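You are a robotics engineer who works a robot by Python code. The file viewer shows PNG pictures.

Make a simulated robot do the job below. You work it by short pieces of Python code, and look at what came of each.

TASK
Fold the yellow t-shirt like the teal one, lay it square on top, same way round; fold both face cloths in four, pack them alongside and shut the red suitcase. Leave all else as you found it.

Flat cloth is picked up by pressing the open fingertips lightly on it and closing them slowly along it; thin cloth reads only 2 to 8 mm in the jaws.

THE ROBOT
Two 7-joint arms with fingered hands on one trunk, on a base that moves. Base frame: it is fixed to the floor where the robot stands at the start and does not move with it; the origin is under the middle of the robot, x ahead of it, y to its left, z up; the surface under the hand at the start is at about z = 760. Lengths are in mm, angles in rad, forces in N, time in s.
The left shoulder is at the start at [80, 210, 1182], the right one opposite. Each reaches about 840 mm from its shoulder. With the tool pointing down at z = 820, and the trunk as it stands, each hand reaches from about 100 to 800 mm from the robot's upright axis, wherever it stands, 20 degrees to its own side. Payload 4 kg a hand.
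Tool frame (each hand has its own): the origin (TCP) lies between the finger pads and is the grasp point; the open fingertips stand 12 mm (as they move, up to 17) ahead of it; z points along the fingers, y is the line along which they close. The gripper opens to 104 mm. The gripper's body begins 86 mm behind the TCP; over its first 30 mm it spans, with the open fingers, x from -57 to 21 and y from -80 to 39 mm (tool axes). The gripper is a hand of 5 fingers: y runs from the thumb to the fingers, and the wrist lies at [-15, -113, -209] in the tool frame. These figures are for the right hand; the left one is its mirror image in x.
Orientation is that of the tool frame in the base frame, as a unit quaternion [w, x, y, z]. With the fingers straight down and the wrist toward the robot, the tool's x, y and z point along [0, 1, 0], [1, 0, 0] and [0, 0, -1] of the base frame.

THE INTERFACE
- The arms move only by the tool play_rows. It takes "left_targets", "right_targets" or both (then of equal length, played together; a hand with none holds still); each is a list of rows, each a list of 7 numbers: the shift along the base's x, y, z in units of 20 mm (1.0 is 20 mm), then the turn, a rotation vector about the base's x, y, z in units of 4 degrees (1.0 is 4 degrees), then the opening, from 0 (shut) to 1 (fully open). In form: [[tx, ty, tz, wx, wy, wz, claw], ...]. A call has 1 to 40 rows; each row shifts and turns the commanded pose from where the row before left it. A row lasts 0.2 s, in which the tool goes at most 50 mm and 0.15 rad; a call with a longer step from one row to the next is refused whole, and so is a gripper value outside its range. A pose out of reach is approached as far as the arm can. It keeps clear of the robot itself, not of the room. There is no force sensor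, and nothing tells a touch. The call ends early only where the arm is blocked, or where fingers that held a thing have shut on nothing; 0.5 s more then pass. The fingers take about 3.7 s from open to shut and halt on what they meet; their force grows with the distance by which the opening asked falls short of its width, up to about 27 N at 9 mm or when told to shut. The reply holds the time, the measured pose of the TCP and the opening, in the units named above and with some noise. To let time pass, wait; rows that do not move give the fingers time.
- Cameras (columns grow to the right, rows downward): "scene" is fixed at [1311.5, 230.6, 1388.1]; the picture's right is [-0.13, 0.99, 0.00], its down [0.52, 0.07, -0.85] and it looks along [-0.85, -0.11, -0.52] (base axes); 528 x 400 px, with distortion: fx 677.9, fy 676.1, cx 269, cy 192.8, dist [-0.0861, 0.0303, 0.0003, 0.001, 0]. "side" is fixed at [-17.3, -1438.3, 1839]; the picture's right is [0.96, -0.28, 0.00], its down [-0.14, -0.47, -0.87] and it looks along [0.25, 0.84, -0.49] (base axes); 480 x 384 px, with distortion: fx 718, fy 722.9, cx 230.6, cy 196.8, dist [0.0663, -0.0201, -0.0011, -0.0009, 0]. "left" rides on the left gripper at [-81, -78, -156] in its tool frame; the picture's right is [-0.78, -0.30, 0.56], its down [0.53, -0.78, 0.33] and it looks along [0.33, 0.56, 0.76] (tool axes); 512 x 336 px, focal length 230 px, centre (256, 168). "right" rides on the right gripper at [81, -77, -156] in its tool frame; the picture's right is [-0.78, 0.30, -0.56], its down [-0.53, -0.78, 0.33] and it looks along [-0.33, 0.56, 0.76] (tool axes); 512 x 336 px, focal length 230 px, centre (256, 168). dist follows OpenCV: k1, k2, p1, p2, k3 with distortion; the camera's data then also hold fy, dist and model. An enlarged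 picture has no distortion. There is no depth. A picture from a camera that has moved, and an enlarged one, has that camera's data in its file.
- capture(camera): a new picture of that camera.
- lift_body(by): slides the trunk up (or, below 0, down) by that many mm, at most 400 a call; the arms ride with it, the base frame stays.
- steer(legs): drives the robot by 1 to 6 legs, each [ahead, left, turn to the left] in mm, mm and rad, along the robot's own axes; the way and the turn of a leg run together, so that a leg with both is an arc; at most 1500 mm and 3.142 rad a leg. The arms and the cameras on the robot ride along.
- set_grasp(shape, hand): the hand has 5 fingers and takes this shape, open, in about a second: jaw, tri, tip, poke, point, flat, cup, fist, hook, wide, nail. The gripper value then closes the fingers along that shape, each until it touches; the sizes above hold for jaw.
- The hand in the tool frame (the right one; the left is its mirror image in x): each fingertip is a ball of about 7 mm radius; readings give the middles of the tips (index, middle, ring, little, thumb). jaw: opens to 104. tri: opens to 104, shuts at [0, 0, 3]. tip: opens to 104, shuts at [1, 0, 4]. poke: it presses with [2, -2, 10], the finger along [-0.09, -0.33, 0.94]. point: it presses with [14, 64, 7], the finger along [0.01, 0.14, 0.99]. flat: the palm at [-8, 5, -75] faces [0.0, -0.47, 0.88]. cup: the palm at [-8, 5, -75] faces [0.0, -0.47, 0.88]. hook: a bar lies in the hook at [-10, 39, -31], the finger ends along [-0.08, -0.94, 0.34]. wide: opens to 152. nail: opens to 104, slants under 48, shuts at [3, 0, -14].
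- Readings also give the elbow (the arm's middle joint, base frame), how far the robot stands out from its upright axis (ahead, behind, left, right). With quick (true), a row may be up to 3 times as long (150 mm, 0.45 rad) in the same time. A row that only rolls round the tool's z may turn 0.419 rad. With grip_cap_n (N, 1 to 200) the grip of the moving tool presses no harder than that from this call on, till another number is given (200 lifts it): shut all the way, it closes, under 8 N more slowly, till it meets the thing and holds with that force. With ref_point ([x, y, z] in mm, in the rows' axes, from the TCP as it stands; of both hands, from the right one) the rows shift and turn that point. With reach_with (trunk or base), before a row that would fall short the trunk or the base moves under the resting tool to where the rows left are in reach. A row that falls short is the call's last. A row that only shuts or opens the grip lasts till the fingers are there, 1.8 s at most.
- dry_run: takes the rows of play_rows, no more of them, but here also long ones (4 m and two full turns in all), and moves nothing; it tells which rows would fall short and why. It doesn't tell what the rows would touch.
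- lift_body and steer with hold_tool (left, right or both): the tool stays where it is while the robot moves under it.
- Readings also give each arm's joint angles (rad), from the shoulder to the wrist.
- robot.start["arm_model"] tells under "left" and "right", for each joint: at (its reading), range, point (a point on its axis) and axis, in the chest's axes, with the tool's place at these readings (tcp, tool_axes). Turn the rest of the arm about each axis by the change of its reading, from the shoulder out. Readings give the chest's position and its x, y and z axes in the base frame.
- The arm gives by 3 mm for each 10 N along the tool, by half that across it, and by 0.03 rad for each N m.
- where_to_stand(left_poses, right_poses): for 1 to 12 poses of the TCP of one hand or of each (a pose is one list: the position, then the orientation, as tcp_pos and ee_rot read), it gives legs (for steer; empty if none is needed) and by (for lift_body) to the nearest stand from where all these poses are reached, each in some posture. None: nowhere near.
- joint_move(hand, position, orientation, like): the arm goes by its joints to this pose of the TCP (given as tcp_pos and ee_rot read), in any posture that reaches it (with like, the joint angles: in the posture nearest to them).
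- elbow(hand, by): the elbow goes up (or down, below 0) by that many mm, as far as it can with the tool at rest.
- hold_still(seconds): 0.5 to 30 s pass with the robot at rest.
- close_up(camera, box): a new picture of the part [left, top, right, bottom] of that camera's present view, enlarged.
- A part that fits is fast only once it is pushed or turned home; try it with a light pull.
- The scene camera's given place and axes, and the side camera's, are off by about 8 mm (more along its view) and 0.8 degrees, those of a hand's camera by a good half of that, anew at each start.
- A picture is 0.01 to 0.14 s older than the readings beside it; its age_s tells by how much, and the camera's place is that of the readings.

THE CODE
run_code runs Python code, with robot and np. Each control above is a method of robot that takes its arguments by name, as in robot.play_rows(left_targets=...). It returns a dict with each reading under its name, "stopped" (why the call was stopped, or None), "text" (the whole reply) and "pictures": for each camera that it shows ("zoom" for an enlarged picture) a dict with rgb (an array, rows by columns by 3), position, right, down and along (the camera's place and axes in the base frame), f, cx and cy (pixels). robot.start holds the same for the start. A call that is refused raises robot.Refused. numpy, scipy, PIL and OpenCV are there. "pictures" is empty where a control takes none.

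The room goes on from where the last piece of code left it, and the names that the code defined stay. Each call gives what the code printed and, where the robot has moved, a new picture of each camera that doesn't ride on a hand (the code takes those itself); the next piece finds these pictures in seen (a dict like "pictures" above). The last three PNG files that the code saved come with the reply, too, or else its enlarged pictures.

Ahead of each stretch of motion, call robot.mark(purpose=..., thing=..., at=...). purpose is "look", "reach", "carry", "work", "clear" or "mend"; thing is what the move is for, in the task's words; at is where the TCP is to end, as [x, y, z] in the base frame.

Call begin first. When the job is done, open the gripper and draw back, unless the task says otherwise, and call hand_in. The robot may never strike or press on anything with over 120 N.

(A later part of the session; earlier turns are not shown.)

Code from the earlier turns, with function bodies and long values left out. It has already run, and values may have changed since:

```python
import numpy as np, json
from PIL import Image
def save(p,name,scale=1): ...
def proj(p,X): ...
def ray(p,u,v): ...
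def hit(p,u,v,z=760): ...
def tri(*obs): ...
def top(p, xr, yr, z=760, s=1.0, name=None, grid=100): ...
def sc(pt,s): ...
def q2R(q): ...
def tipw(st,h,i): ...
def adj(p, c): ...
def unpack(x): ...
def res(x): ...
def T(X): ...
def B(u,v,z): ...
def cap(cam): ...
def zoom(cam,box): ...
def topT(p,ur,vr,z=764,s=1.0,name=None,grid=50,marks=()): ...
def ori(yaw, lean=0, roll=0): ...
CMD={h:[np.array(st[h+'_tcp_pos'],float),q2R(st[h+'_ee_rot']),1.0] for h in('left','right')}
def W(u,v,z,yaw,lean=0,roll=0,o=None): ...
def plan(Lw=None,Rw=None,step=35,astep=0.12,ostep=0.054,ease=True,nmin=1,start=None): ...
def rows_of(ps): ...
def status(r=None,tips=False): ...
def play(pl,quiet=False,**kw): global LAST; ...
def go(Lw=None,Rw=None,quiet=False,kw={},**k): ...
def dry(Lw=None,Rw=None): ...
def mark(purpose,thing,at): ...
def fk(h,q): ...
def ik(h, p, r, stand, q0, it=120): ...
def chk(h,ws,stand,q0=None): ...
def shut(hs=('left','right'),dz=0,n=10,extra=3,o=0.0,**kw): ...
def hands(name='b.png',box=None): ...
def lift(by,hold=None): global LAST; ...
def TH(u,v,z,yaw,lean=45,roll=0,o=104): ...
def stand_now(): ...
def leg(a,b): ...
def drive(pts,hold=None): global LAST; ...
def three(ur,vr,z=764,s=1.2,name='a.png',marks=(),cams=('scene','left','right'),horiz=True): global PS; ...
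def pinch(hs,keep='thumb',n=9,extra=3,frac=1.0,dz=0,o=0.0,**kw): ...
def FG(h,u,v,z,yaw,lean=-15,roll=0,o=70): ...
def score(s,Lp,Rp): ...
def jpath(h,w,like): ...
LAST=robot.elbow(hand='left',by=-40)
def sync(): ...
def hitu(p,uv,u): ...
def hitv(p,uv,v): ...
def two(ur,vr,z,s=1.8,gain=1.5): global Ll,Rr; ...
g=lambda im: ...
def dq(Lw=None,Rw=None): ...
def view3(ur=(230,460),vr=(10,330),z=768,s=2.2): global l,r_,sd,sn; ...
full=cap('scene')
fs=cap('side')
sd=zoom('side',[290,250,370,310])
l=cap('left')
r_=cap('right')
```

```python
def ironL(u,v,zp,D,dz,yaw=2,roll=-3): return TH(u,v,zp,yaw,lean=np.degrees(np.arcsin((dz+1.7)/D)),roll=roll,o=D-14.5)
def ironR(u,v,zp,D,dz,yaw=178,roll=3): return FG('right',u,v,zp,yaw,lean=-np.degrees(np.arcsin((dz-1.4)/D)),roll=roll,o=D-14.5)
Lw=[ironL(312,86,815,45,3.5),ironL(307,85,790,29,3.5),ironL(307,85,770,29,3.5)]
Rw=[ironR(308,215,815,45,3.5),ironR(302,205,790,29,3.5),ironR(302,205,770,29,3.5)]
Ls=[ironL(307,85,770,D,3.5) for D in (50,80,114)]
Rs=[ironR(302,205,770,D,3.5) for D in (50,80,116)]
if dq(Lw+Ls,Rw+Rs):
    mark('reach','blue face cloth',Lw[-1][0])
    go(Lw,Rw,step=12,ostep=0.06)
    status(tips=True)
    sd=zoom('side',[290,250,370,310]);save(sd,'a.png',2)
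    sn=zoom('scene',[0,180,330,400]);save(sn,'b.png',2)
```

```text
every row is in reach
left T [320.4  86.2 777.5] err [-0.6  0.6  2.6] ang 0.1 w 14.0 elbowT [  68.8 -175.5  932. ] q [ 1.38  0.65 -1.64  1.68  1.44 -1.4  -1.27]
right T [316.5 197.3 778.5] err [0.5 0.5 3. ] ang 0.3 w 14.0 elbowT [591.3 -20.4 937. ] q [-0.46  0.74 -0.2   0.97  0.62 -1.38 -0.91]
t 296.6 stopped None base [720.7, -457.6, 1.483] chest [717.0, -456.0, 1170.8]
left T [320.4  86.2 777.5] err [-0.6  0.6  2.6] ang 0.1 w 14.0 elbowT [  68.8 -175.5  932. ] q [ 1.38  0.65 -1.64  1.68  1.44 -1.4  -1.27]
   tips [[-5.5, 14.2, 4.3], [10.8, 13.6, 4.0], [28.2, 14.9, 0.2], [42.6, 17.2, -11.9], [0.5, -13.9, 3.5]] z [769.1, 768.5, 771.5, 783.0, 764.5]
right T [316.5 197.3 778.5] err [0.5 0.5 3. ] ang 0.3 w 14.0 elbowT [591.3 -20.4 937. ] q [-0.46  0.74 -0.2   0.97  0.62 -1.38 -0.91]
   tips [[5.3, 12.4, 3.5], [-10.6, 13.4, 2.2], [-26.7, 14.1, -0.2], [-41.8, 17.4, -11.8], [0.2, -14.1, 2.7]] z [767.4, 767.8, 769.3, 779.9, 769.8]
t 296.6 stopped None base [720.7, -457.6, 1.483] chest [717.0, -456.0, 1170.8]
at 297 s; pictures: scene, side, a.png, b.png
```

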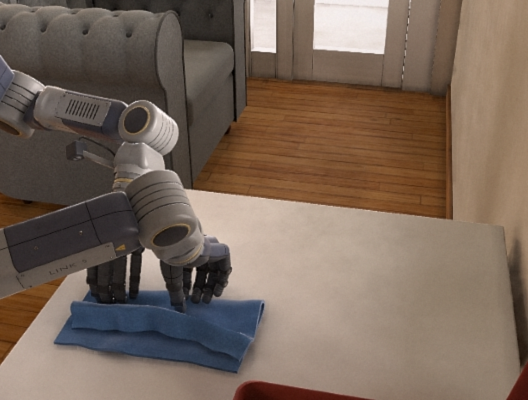

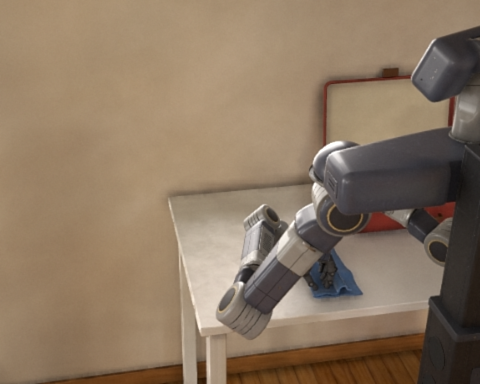

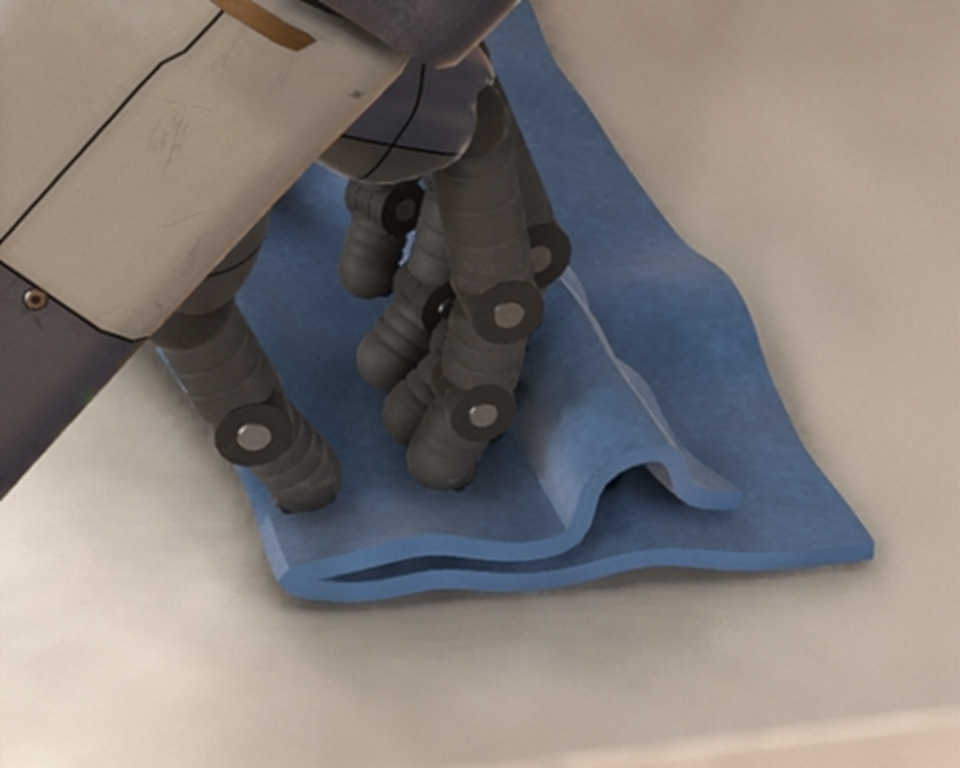

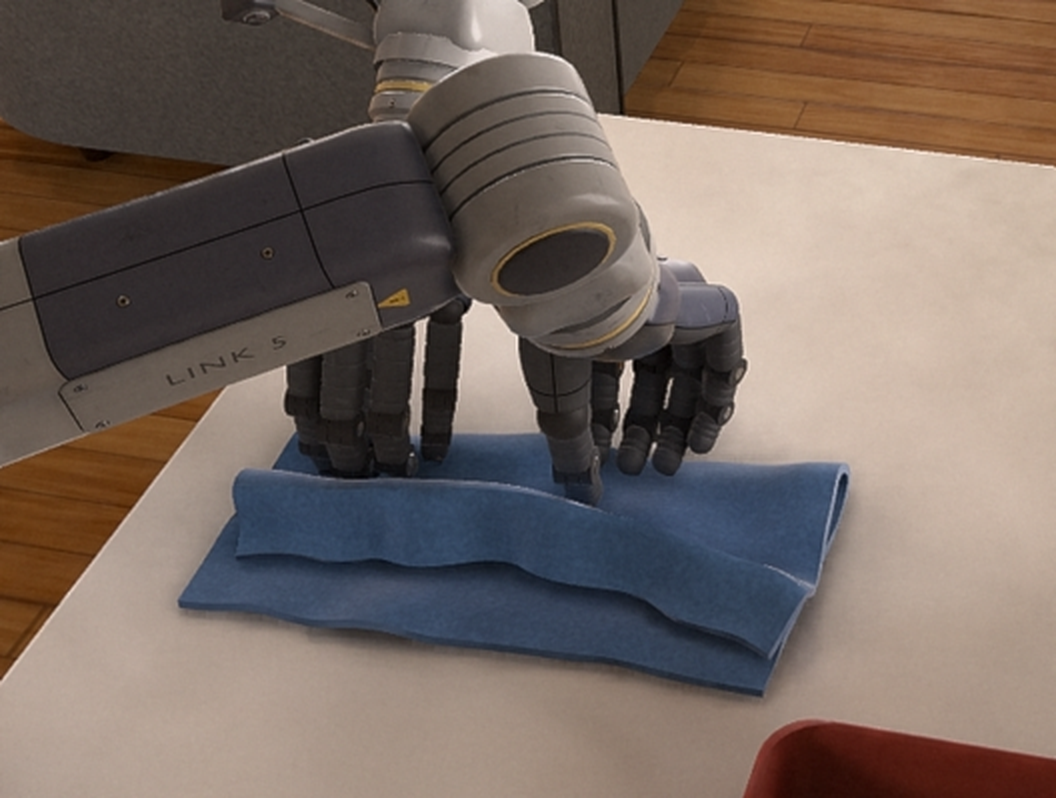

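```python
mark('work','blue face cloth',ironL(307,85,770,66,3.5)[0])
Ls=[ironL(307,85,770,D,3.5) for D in (36,44,54,66)]
Rs=[ironR(302,205,770,D,3.5) for D in (36,44,54,66)]
go(Ls,Rs,step=4,ostep=0.04,astep=2 if False else 0.04 if False else plan.__defaults__[0] if False else 3) if False else go(Ls,Rs,step=4,ostep=0.04)
status(tips=True)
sd=zoom('side',[290,250,370,310]);save(sd,'a.png',2)
sn=zoom('scene',[0,180,330,400]);save(sn,'b.png',2)
```

```text
left T [339.4  86.6 776.5] err [-0.5  0.4  1.6] ang 0.3 w 39.0 elbowT [  69.1 -156.4  934. ] q [ 1.28  0.66 -1.64  1.74  1.33 -1.36 -1.12]
right T [334.  197.1 779.2] err [-0.7  1.1  3.7] ang 0.3 w 51.6 elbowT [603.  -28.4 927. ] q [-0.42  0.69 -0.18  1.04  0.64 -1.4  -0.95]
t 299.5 stopped None base [720.7, -457.6, 1.483] chest [717.3, -456.0, 1170.6]
left T [339.4  86.6 776.5] err [-0.5  0.4  1.6] ang 0.3 w 39.0 elbowT [  69.1 -156.4  934. ] q [ 1.28  0.66 -1.64  1.74  1.33 -1.36 -1.12]
   tips [[-6.3, 23.6, 3.4], [10.7, 27.7, 3.3], [27.6, 23.4, -0.3], [43.5, 26.1, -11.9], [-0.3, -22.2, 2.1]] z [768.4, 768.0, 770.3, 781.3, 765.6]
right T [334.  197.1 779.2] err [-0.7  1.1  3.7] ang 0.3 w 51.6 elbowT [603.  -28.4 927. ] q [-0.42  0.69 -0.18  1.04  0.64 -1.4  -0.95]
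   tips [[5.4, 31.5, 3.5], [-10.4, 33.5, 4.3], [-27.2, 34.4, 0.8], [-42.7, 35.5, -12.5], [0.4, -34.8, 3.2]] z [767.9, 766.3, 768.9, 781.4, 770.2]
t 299.5 stopped None base [720.7, -457.6, 1.483] chest [717.3, -456.0, 1170.6]
at 300 s; pictures: scene, side, a.png, b.png
```

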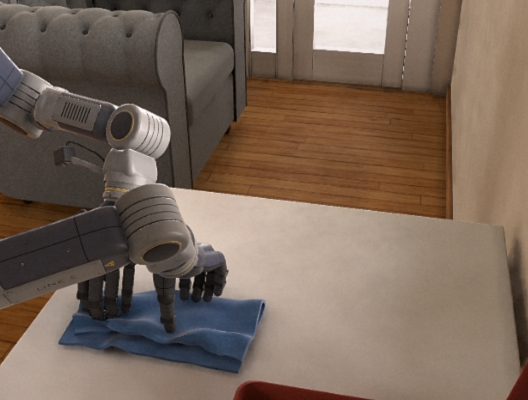

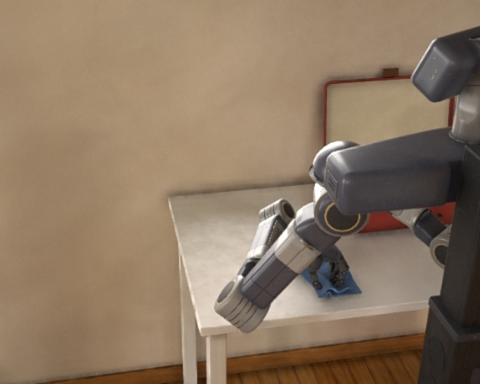

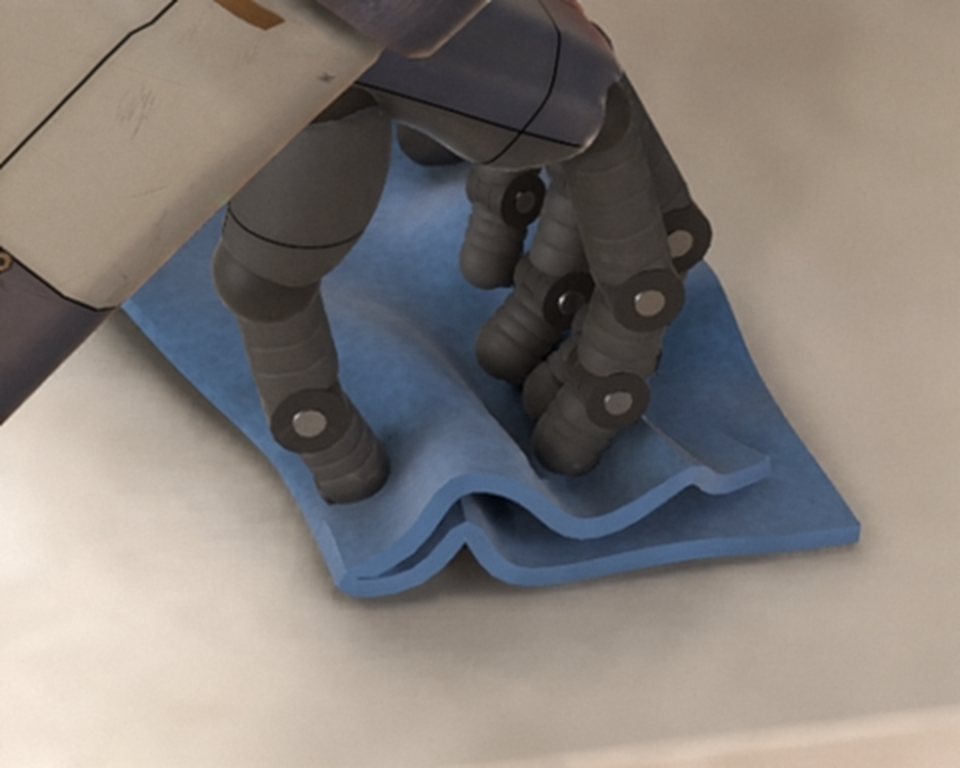

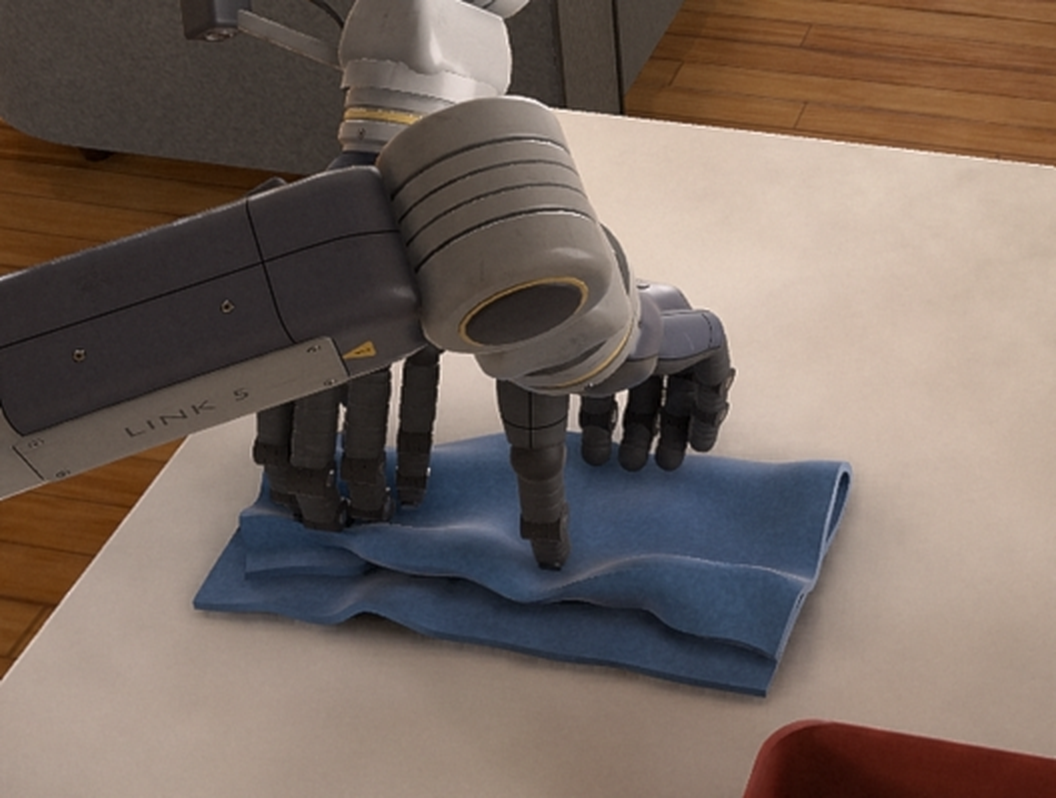

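```python
Ls=[ironL(304,85,770,66,7),ironL(304,85,770,72,7),ironL(304,85,770,84,6.5)]
Rs=[ironR(302,205,770,68,3.5),ironR(302,205,770,76,3.5),ironR(302,205,770,88,3.5)]
go(Ls,Rs,step=3,ostep=0.04)
status(tips=True)
print(LAST['text'])
sd=zoom('side',[290,250,370,310]);save(sd,'a.png',2)
sn=zoom('scene',[0,180,330,400]);save(sn,'b.png',2)
```

```text
left T [344.6  86.9 776.9] err [-1.2  0.4  0.5] ang 0.6 w 76.0 elbowT [  72.1 -156.2  931. ] q [ 1.28  0.64 -1.64  1.73  1.34 -1.36 -1.12]
right T [344.6 196.9 779.1] err [-1.1  1.3  3.6] ang 0.2 w 54.0 elbowT [609.4 -32.9 923. ] q [-0.39  0.67 -0.18  1.07  0.65 -1.42 -0.97]
t 302.0 stopped None base [720.7, -457.6, 1.485] chest [716.8, -455.5, 1170.6]
left T [344.6  86.9 776.9] err [-1.2  0.4  0.5] ang 0.6 w 76.0 elbowT [  72.1 -156.2  931. ] q [ 1.28  0.64 -1.64  1.73  1.34 -1.36 -1.12]
   tips [[-6.3, 44.4, 5.0], [10.6, 43.0, 4.6], [27.1, 39.1, 0.4], [41.0, 36.8, -10.5], [-0.3, -51.8, 2.1]] z [770.0, 769.3, 772.1, 781.9, 762.3]
right T [344.6 196.9 779.1] err [-1.1  1.3  3.6] ang 0.2 w 54.0 elbowT [609.4 -32.9 923. ] q [-0.39  0.67 -0.18  1.07  0.65 -1.42 -0.97]
   tips [[5.9, 35.6, 5.5], [-11.2, 40.4, 3.5], [-28.5, 39.0, 0.6], [-41.3, 40.6, -12.2], [0.8, -28.0, 4.7]] z [766.1, 767.1, 769.2, 781.3, 768.1]
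t 302.0 stopped None base [720.7, -457.6, 1.485] chest [716.8, -455.5, 1170.6]
time: 302.0
left_tcp_pos: [633.6, -91.6, 776.9]
left_ee_rot: [0.058, 0.724, 0.687, 0.016]
left_gripper_width: 76.0
left_shape: jaw
left_fingertips: [[-6.3, 44.4, 5.0], [10.6, 43.0, 4.6], [27.1, 39.1, 0.4], [41.0, 36.8, -10.5], [-0.3, -51.8, 2.1]]
left_joint angles: [1.279, 0.642, -1.637, 1.728, 1.34, -1.358, -1.124]
left_elbow: [341.0, -310.0, 931.0]
right_tcp_pos: [643.2, 18.0, 779.1]
right_ee_rot: [-0.011, -0.663, 0.748, -0.025]
right_gripper_width: 54.0
right_shape: jaw
right_fingertips: [[5.9, 35.6, 5.5], [-11.2, 40.4, 3.5], [-28.5, 39.0, 0.6], [-41.3, 40.6, -12.2], [0.8, -28.0, 4.7]]
right_joint angles: [-0.393, 0.667, -0.175, 1.073, 0.651, -1.417, -0.974]
right_elbow: [887.0, -234.0, 923.0]
left joints allow a turn about the tool's z of: [1.571, -3.316]
right joints allow a turn about the tool's z of: [1.92, -0.873]
trunk travel left (down, up): [-545.0, 295.0]
robot x, y, heading: [720.7, -457.6, 1.485]
stands out: [540.0, 270.0, 460.0, 290.0]
chest position: [716.8, -455.5, 1170.6]
chest axes: [[0.0897, 0.996, -0.0018], [-0.996, 0.0897, -0.0011], [-0.001, 0.0019, 1.0]]
at 303 s; pictures: scene, side, a.png, b.png
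```

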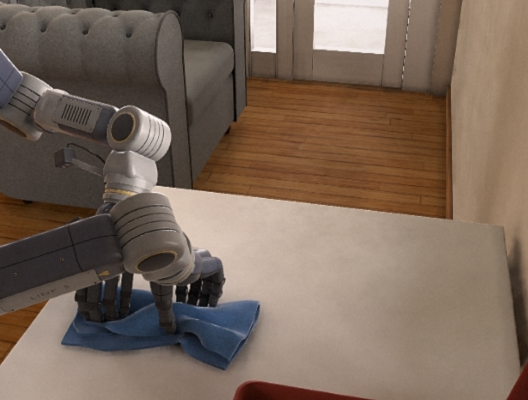

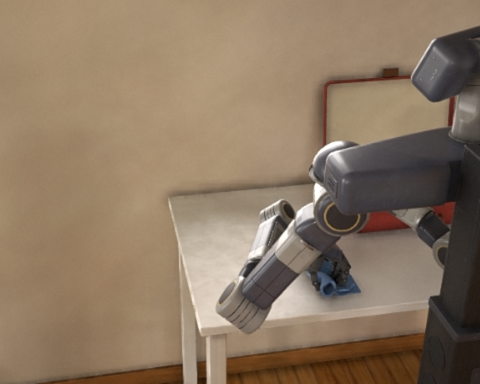

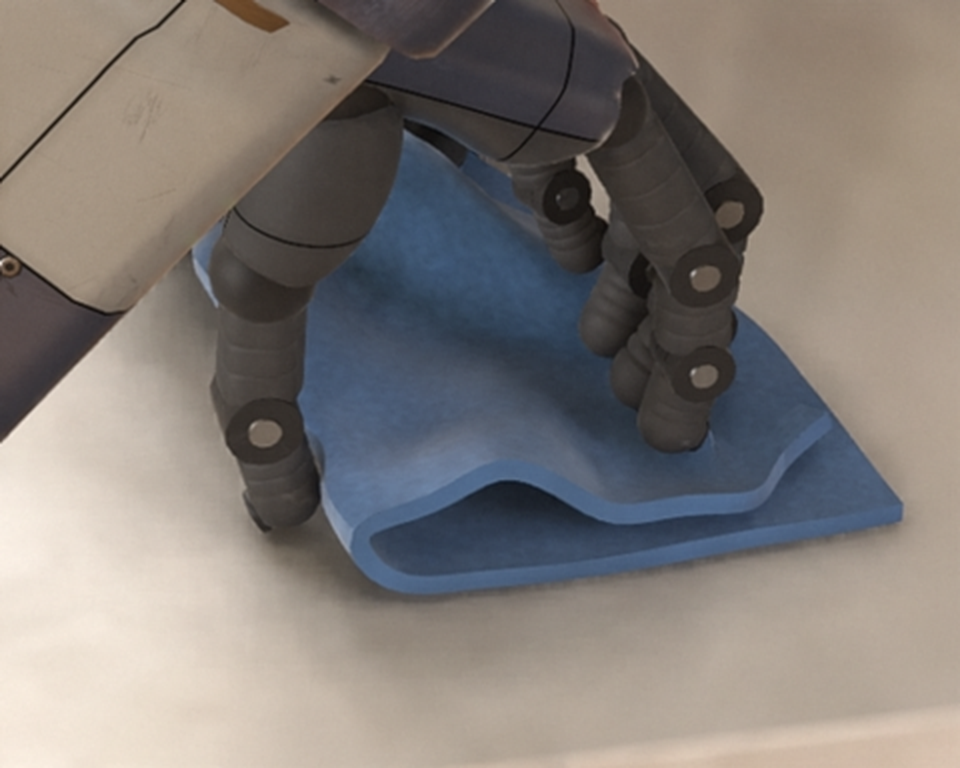

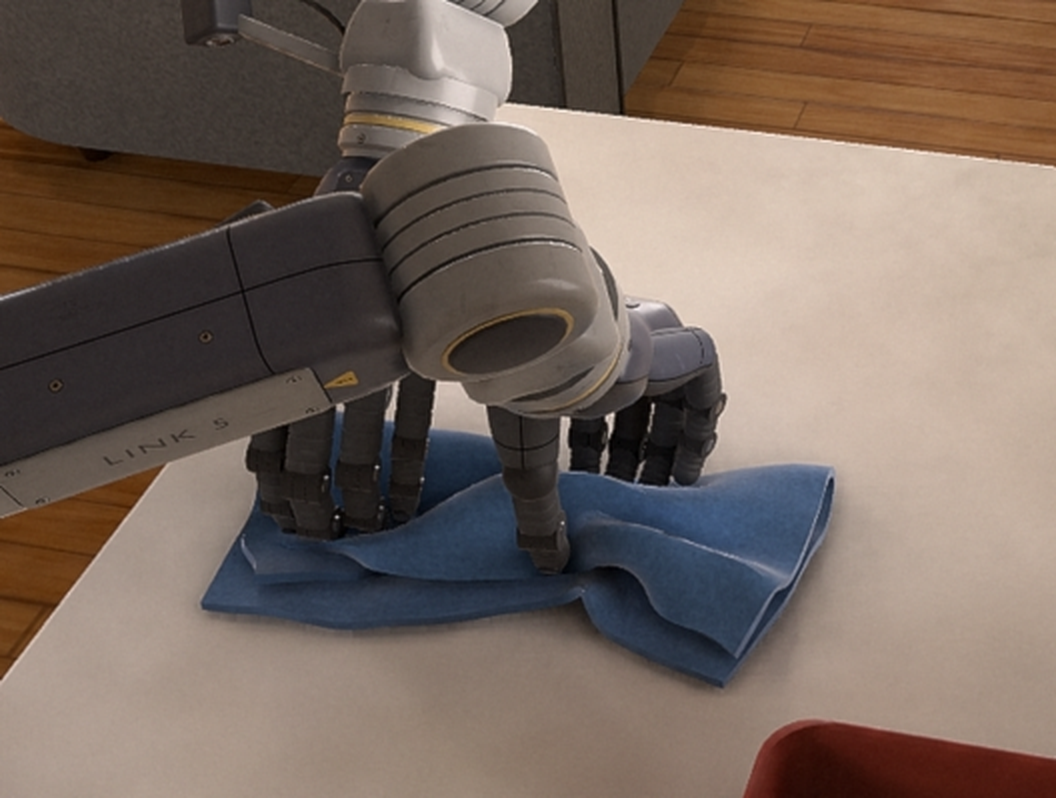

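```python
r=robot.capture(camera='right');print(r['text'][:900])
view3()
```

```text
taken
at 303 s; pictures: c.png, b.png, a.png
```

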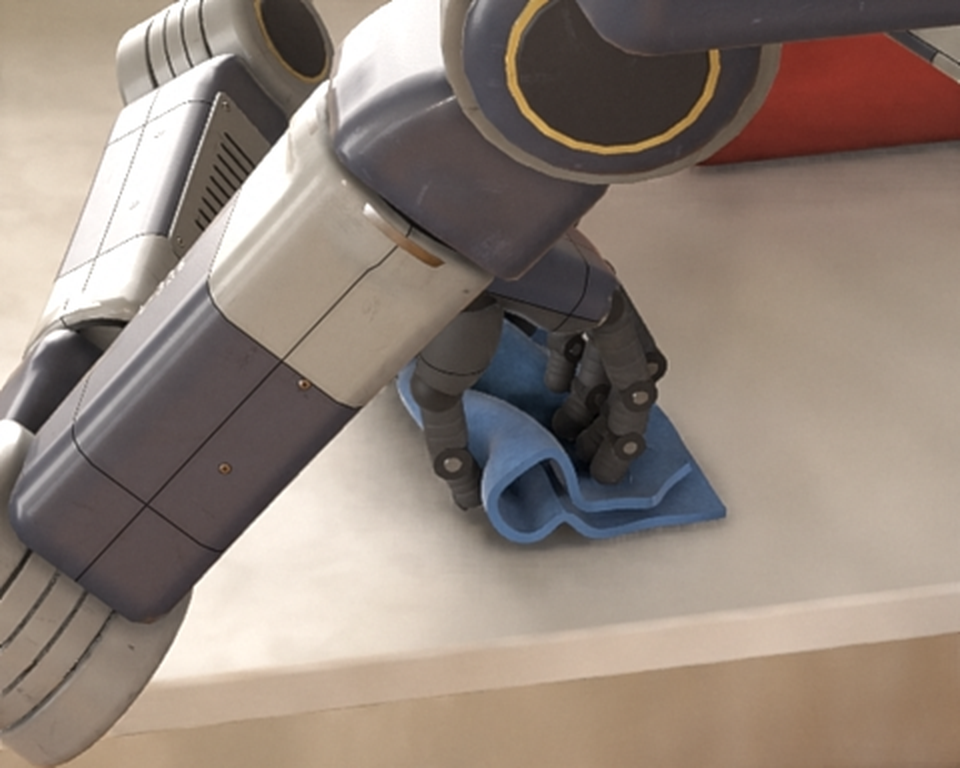

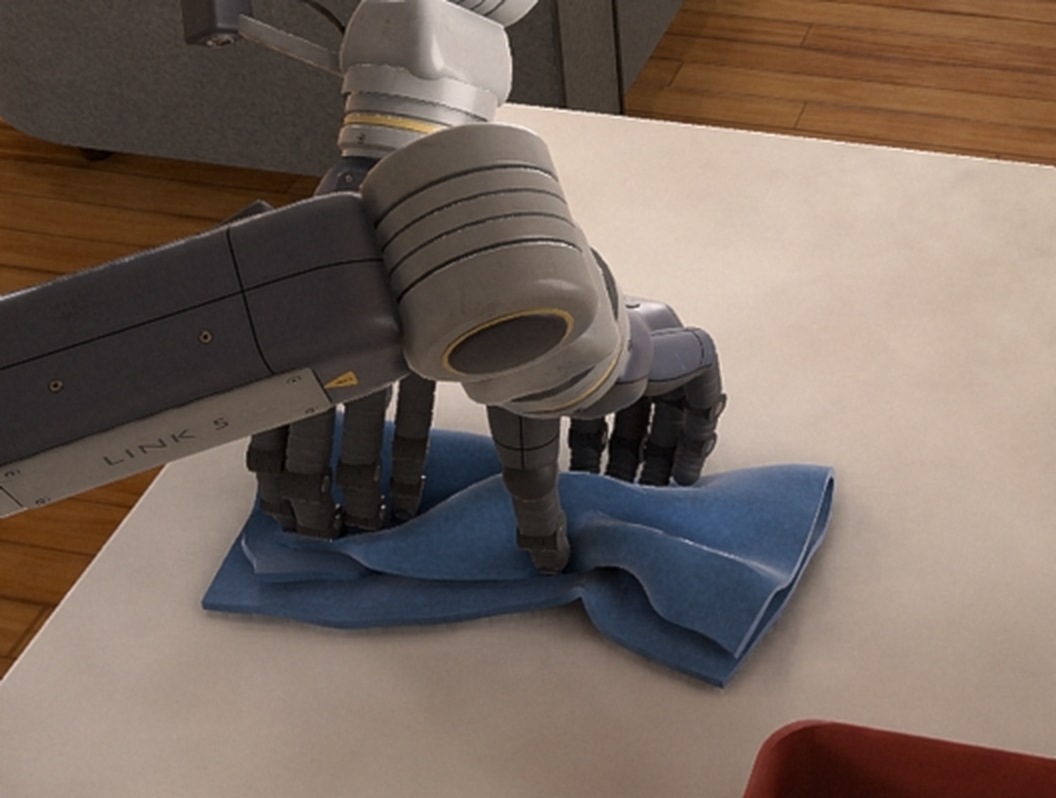

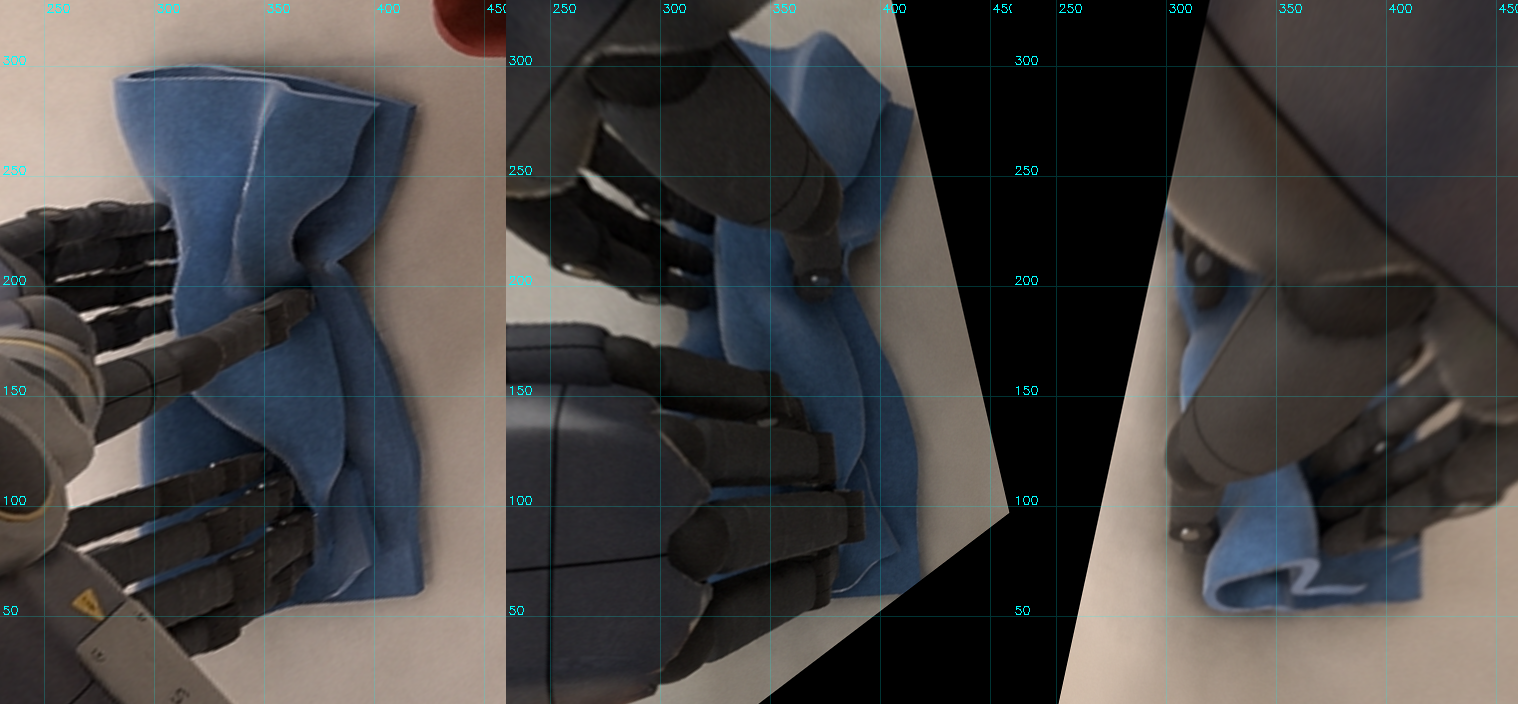

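```python
mark('mend','blue face cloth',ironR(297,205,770,118.5,1.5)[0])
for h in CMD: CMD[h][2]=1.0
pL=W(348,86,812,2,0,0,104)
Lw=[W(346,86,785,2,4,-2,104),pL]
Rw=[ironR(299,205,770,118.5,2.5),ironR(297,205,770,118.5,1.5)]
pl=plan(Lw,Rw,step=6,nmin=9)
for h in pl: pl[h]+= [pl[h][-1]]*3
play(pl);status(tips=True)
view3()
```

```text
left T [346.8  86.5 811.9] err [-1.1  0.6 -0.1] ang 0.2 w 96.2 elbowT [  58.3 -136.3  946. ] q [ 1.2   0.72 -1.6   1.88  1.26 -1.38 -0.93]
right T [356.  196.1 777.6] err [-0.1  1.   3.1] ang 0.2 w 97.6 elbowT [615.9 -38.3 918. ] q [-0.37  0.64 -0.16  1.1   0.67 -1.43 -1.  ]
t 305.9 stopped None base [720.7, -457.6, 1.483] chest [717.1, -455.3, 1170.6]
left T [346.8  86.5 811.9] err [-1.1  0.6 -0.1] ang 0.2 w 96.2 elbowT [  58.3 -136.3  946. ] q [ 1.2   0.72 -1.6   1.88  1.26 -1.38 -0.93]
   tips [[-6.0, 58.4, 3.1], [10.9, 58.9, 3.7], [28.0, 59.9, -0.1], [43.5, 57.3, -19.8], [0.0, -60.3, 0.6]] z [801.8, 801.2, 804.9, 824.6, 804.3]
right T [356.  196.1 777.6] err [-0.1  1.   3.1] ang 0.2 w 97.6 elbowT [615.9 -38.3 918. ] q [-0.37  0.64 -0.16  1.1   0.67 -1.43 -1.  ]
   tips [[6.6, 59.0, 2.9], [-11.2, 59.2, 3.6], [-27.0, 58.9, -0.1], [-42.5, 56.8, -18.7], [0.1, -59.7, 1.0]] z [768.2, 766.5, 769.4, 787.1, 769.5]
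t 305.9 stopped None base [720.7, -457.6, 1.483] chest [717.1, -455.3, 1170.6]
at 308 s; pictures: scene, side, c.png, b.png, a.png
```

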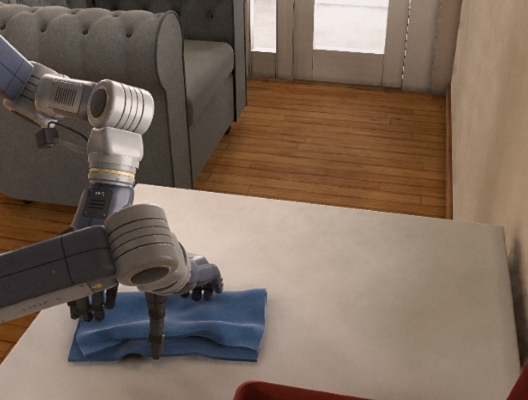

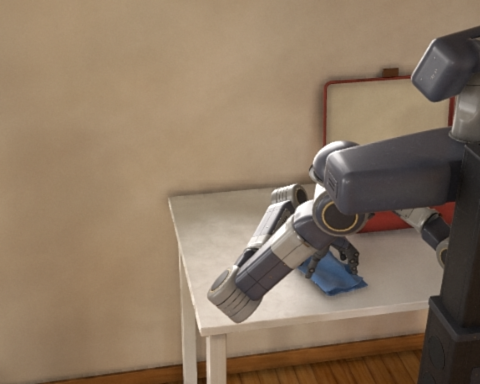

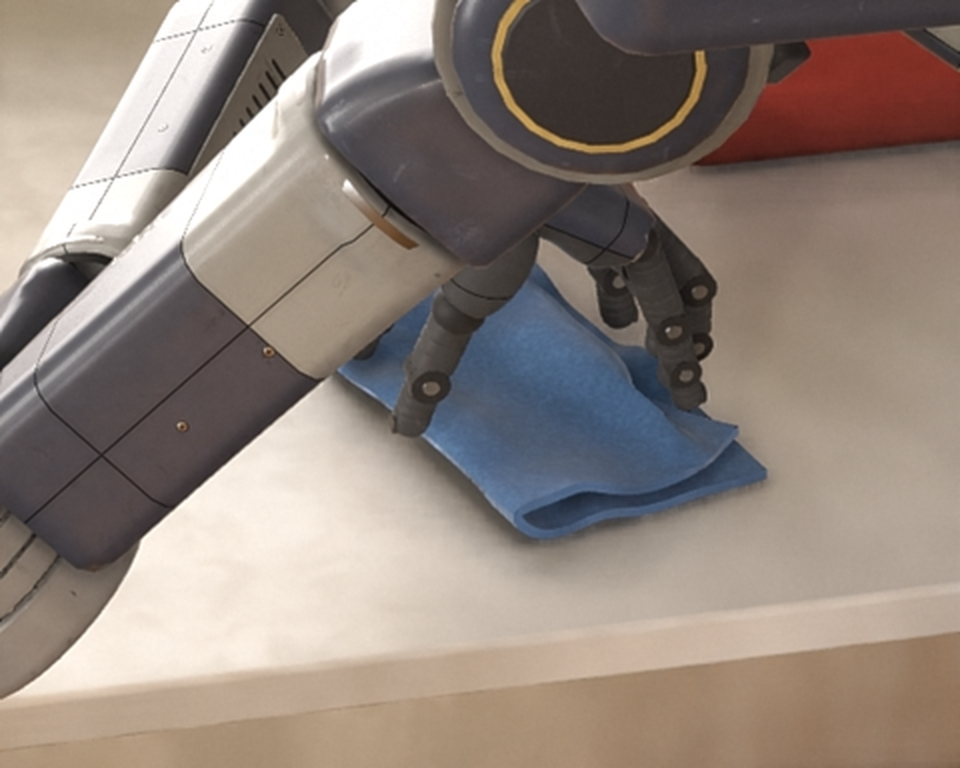

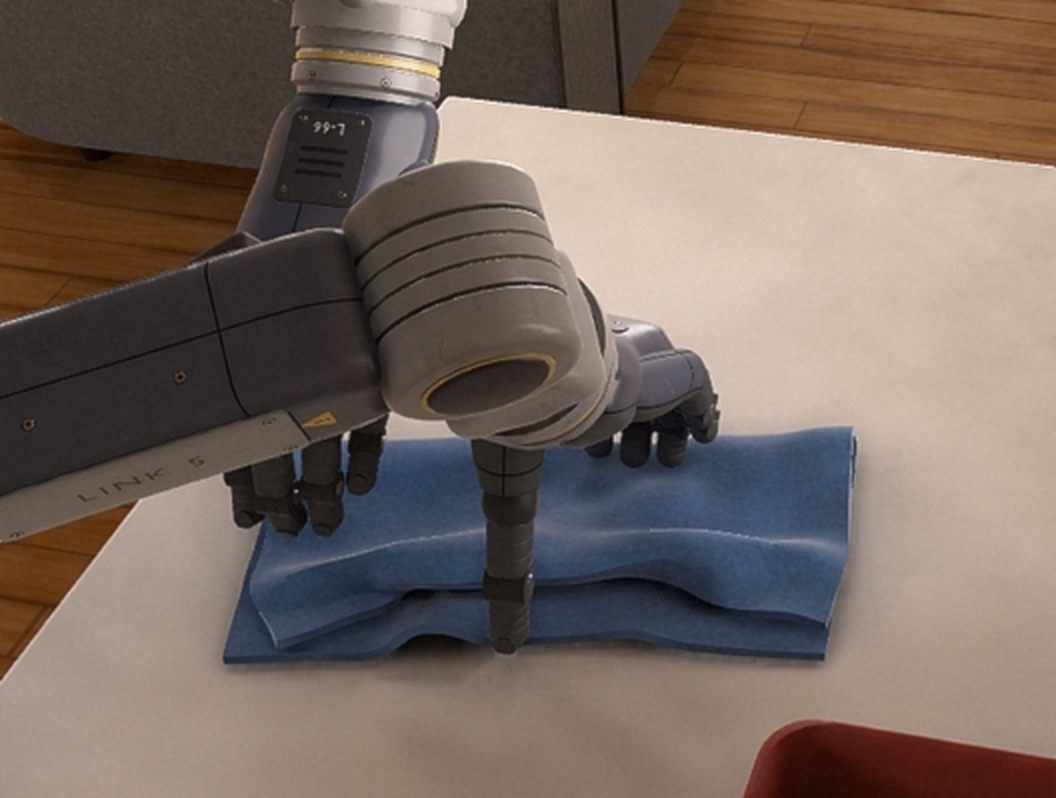

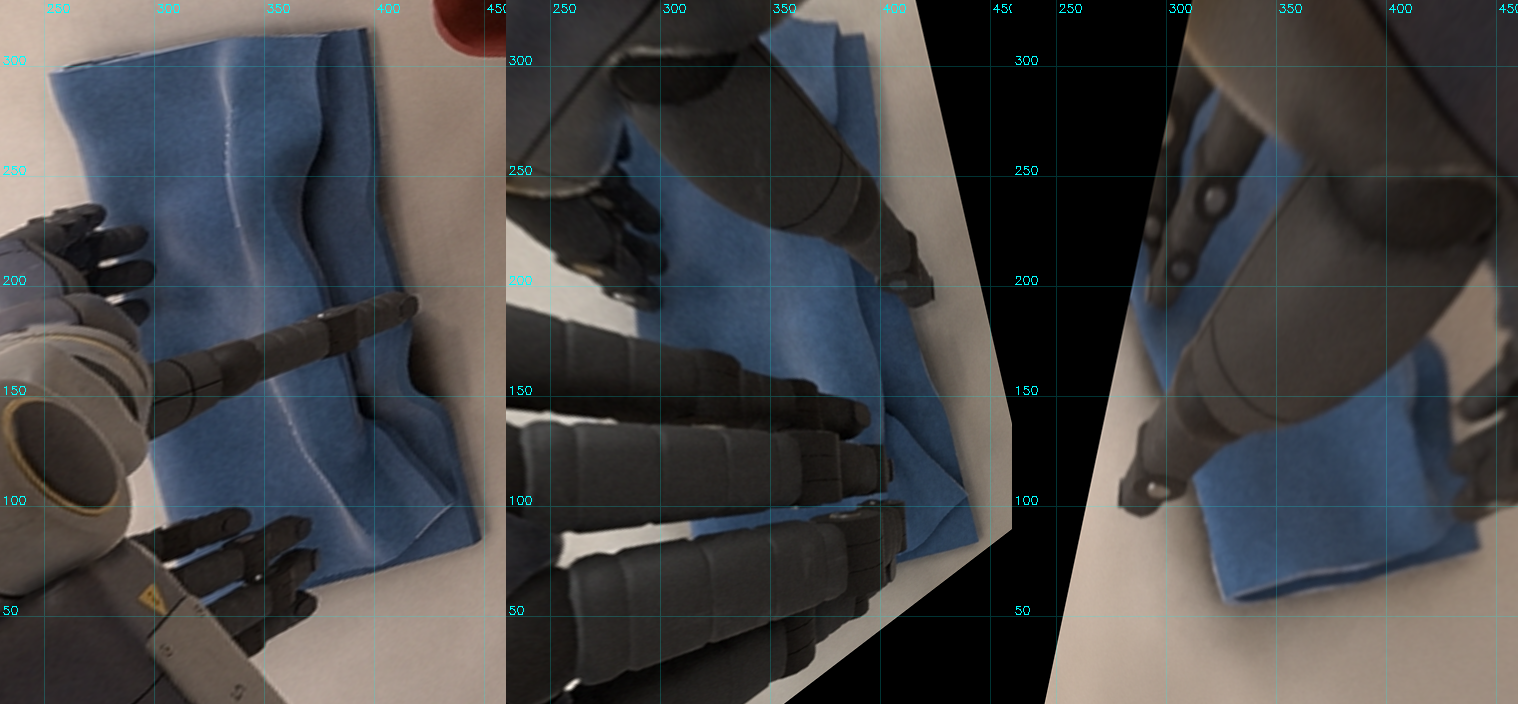

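```python
sn=zoom('scene',[60,290,190,385]);save(sn,'a.png',2)
sn2=zoom('scene',[160,280,290,375]);save(sn2,'b.png',2)
rr=cap('right');save(rr,'c.png',2)
```

```text
at 312 s; pictures: a.png, b.png, c.png
```

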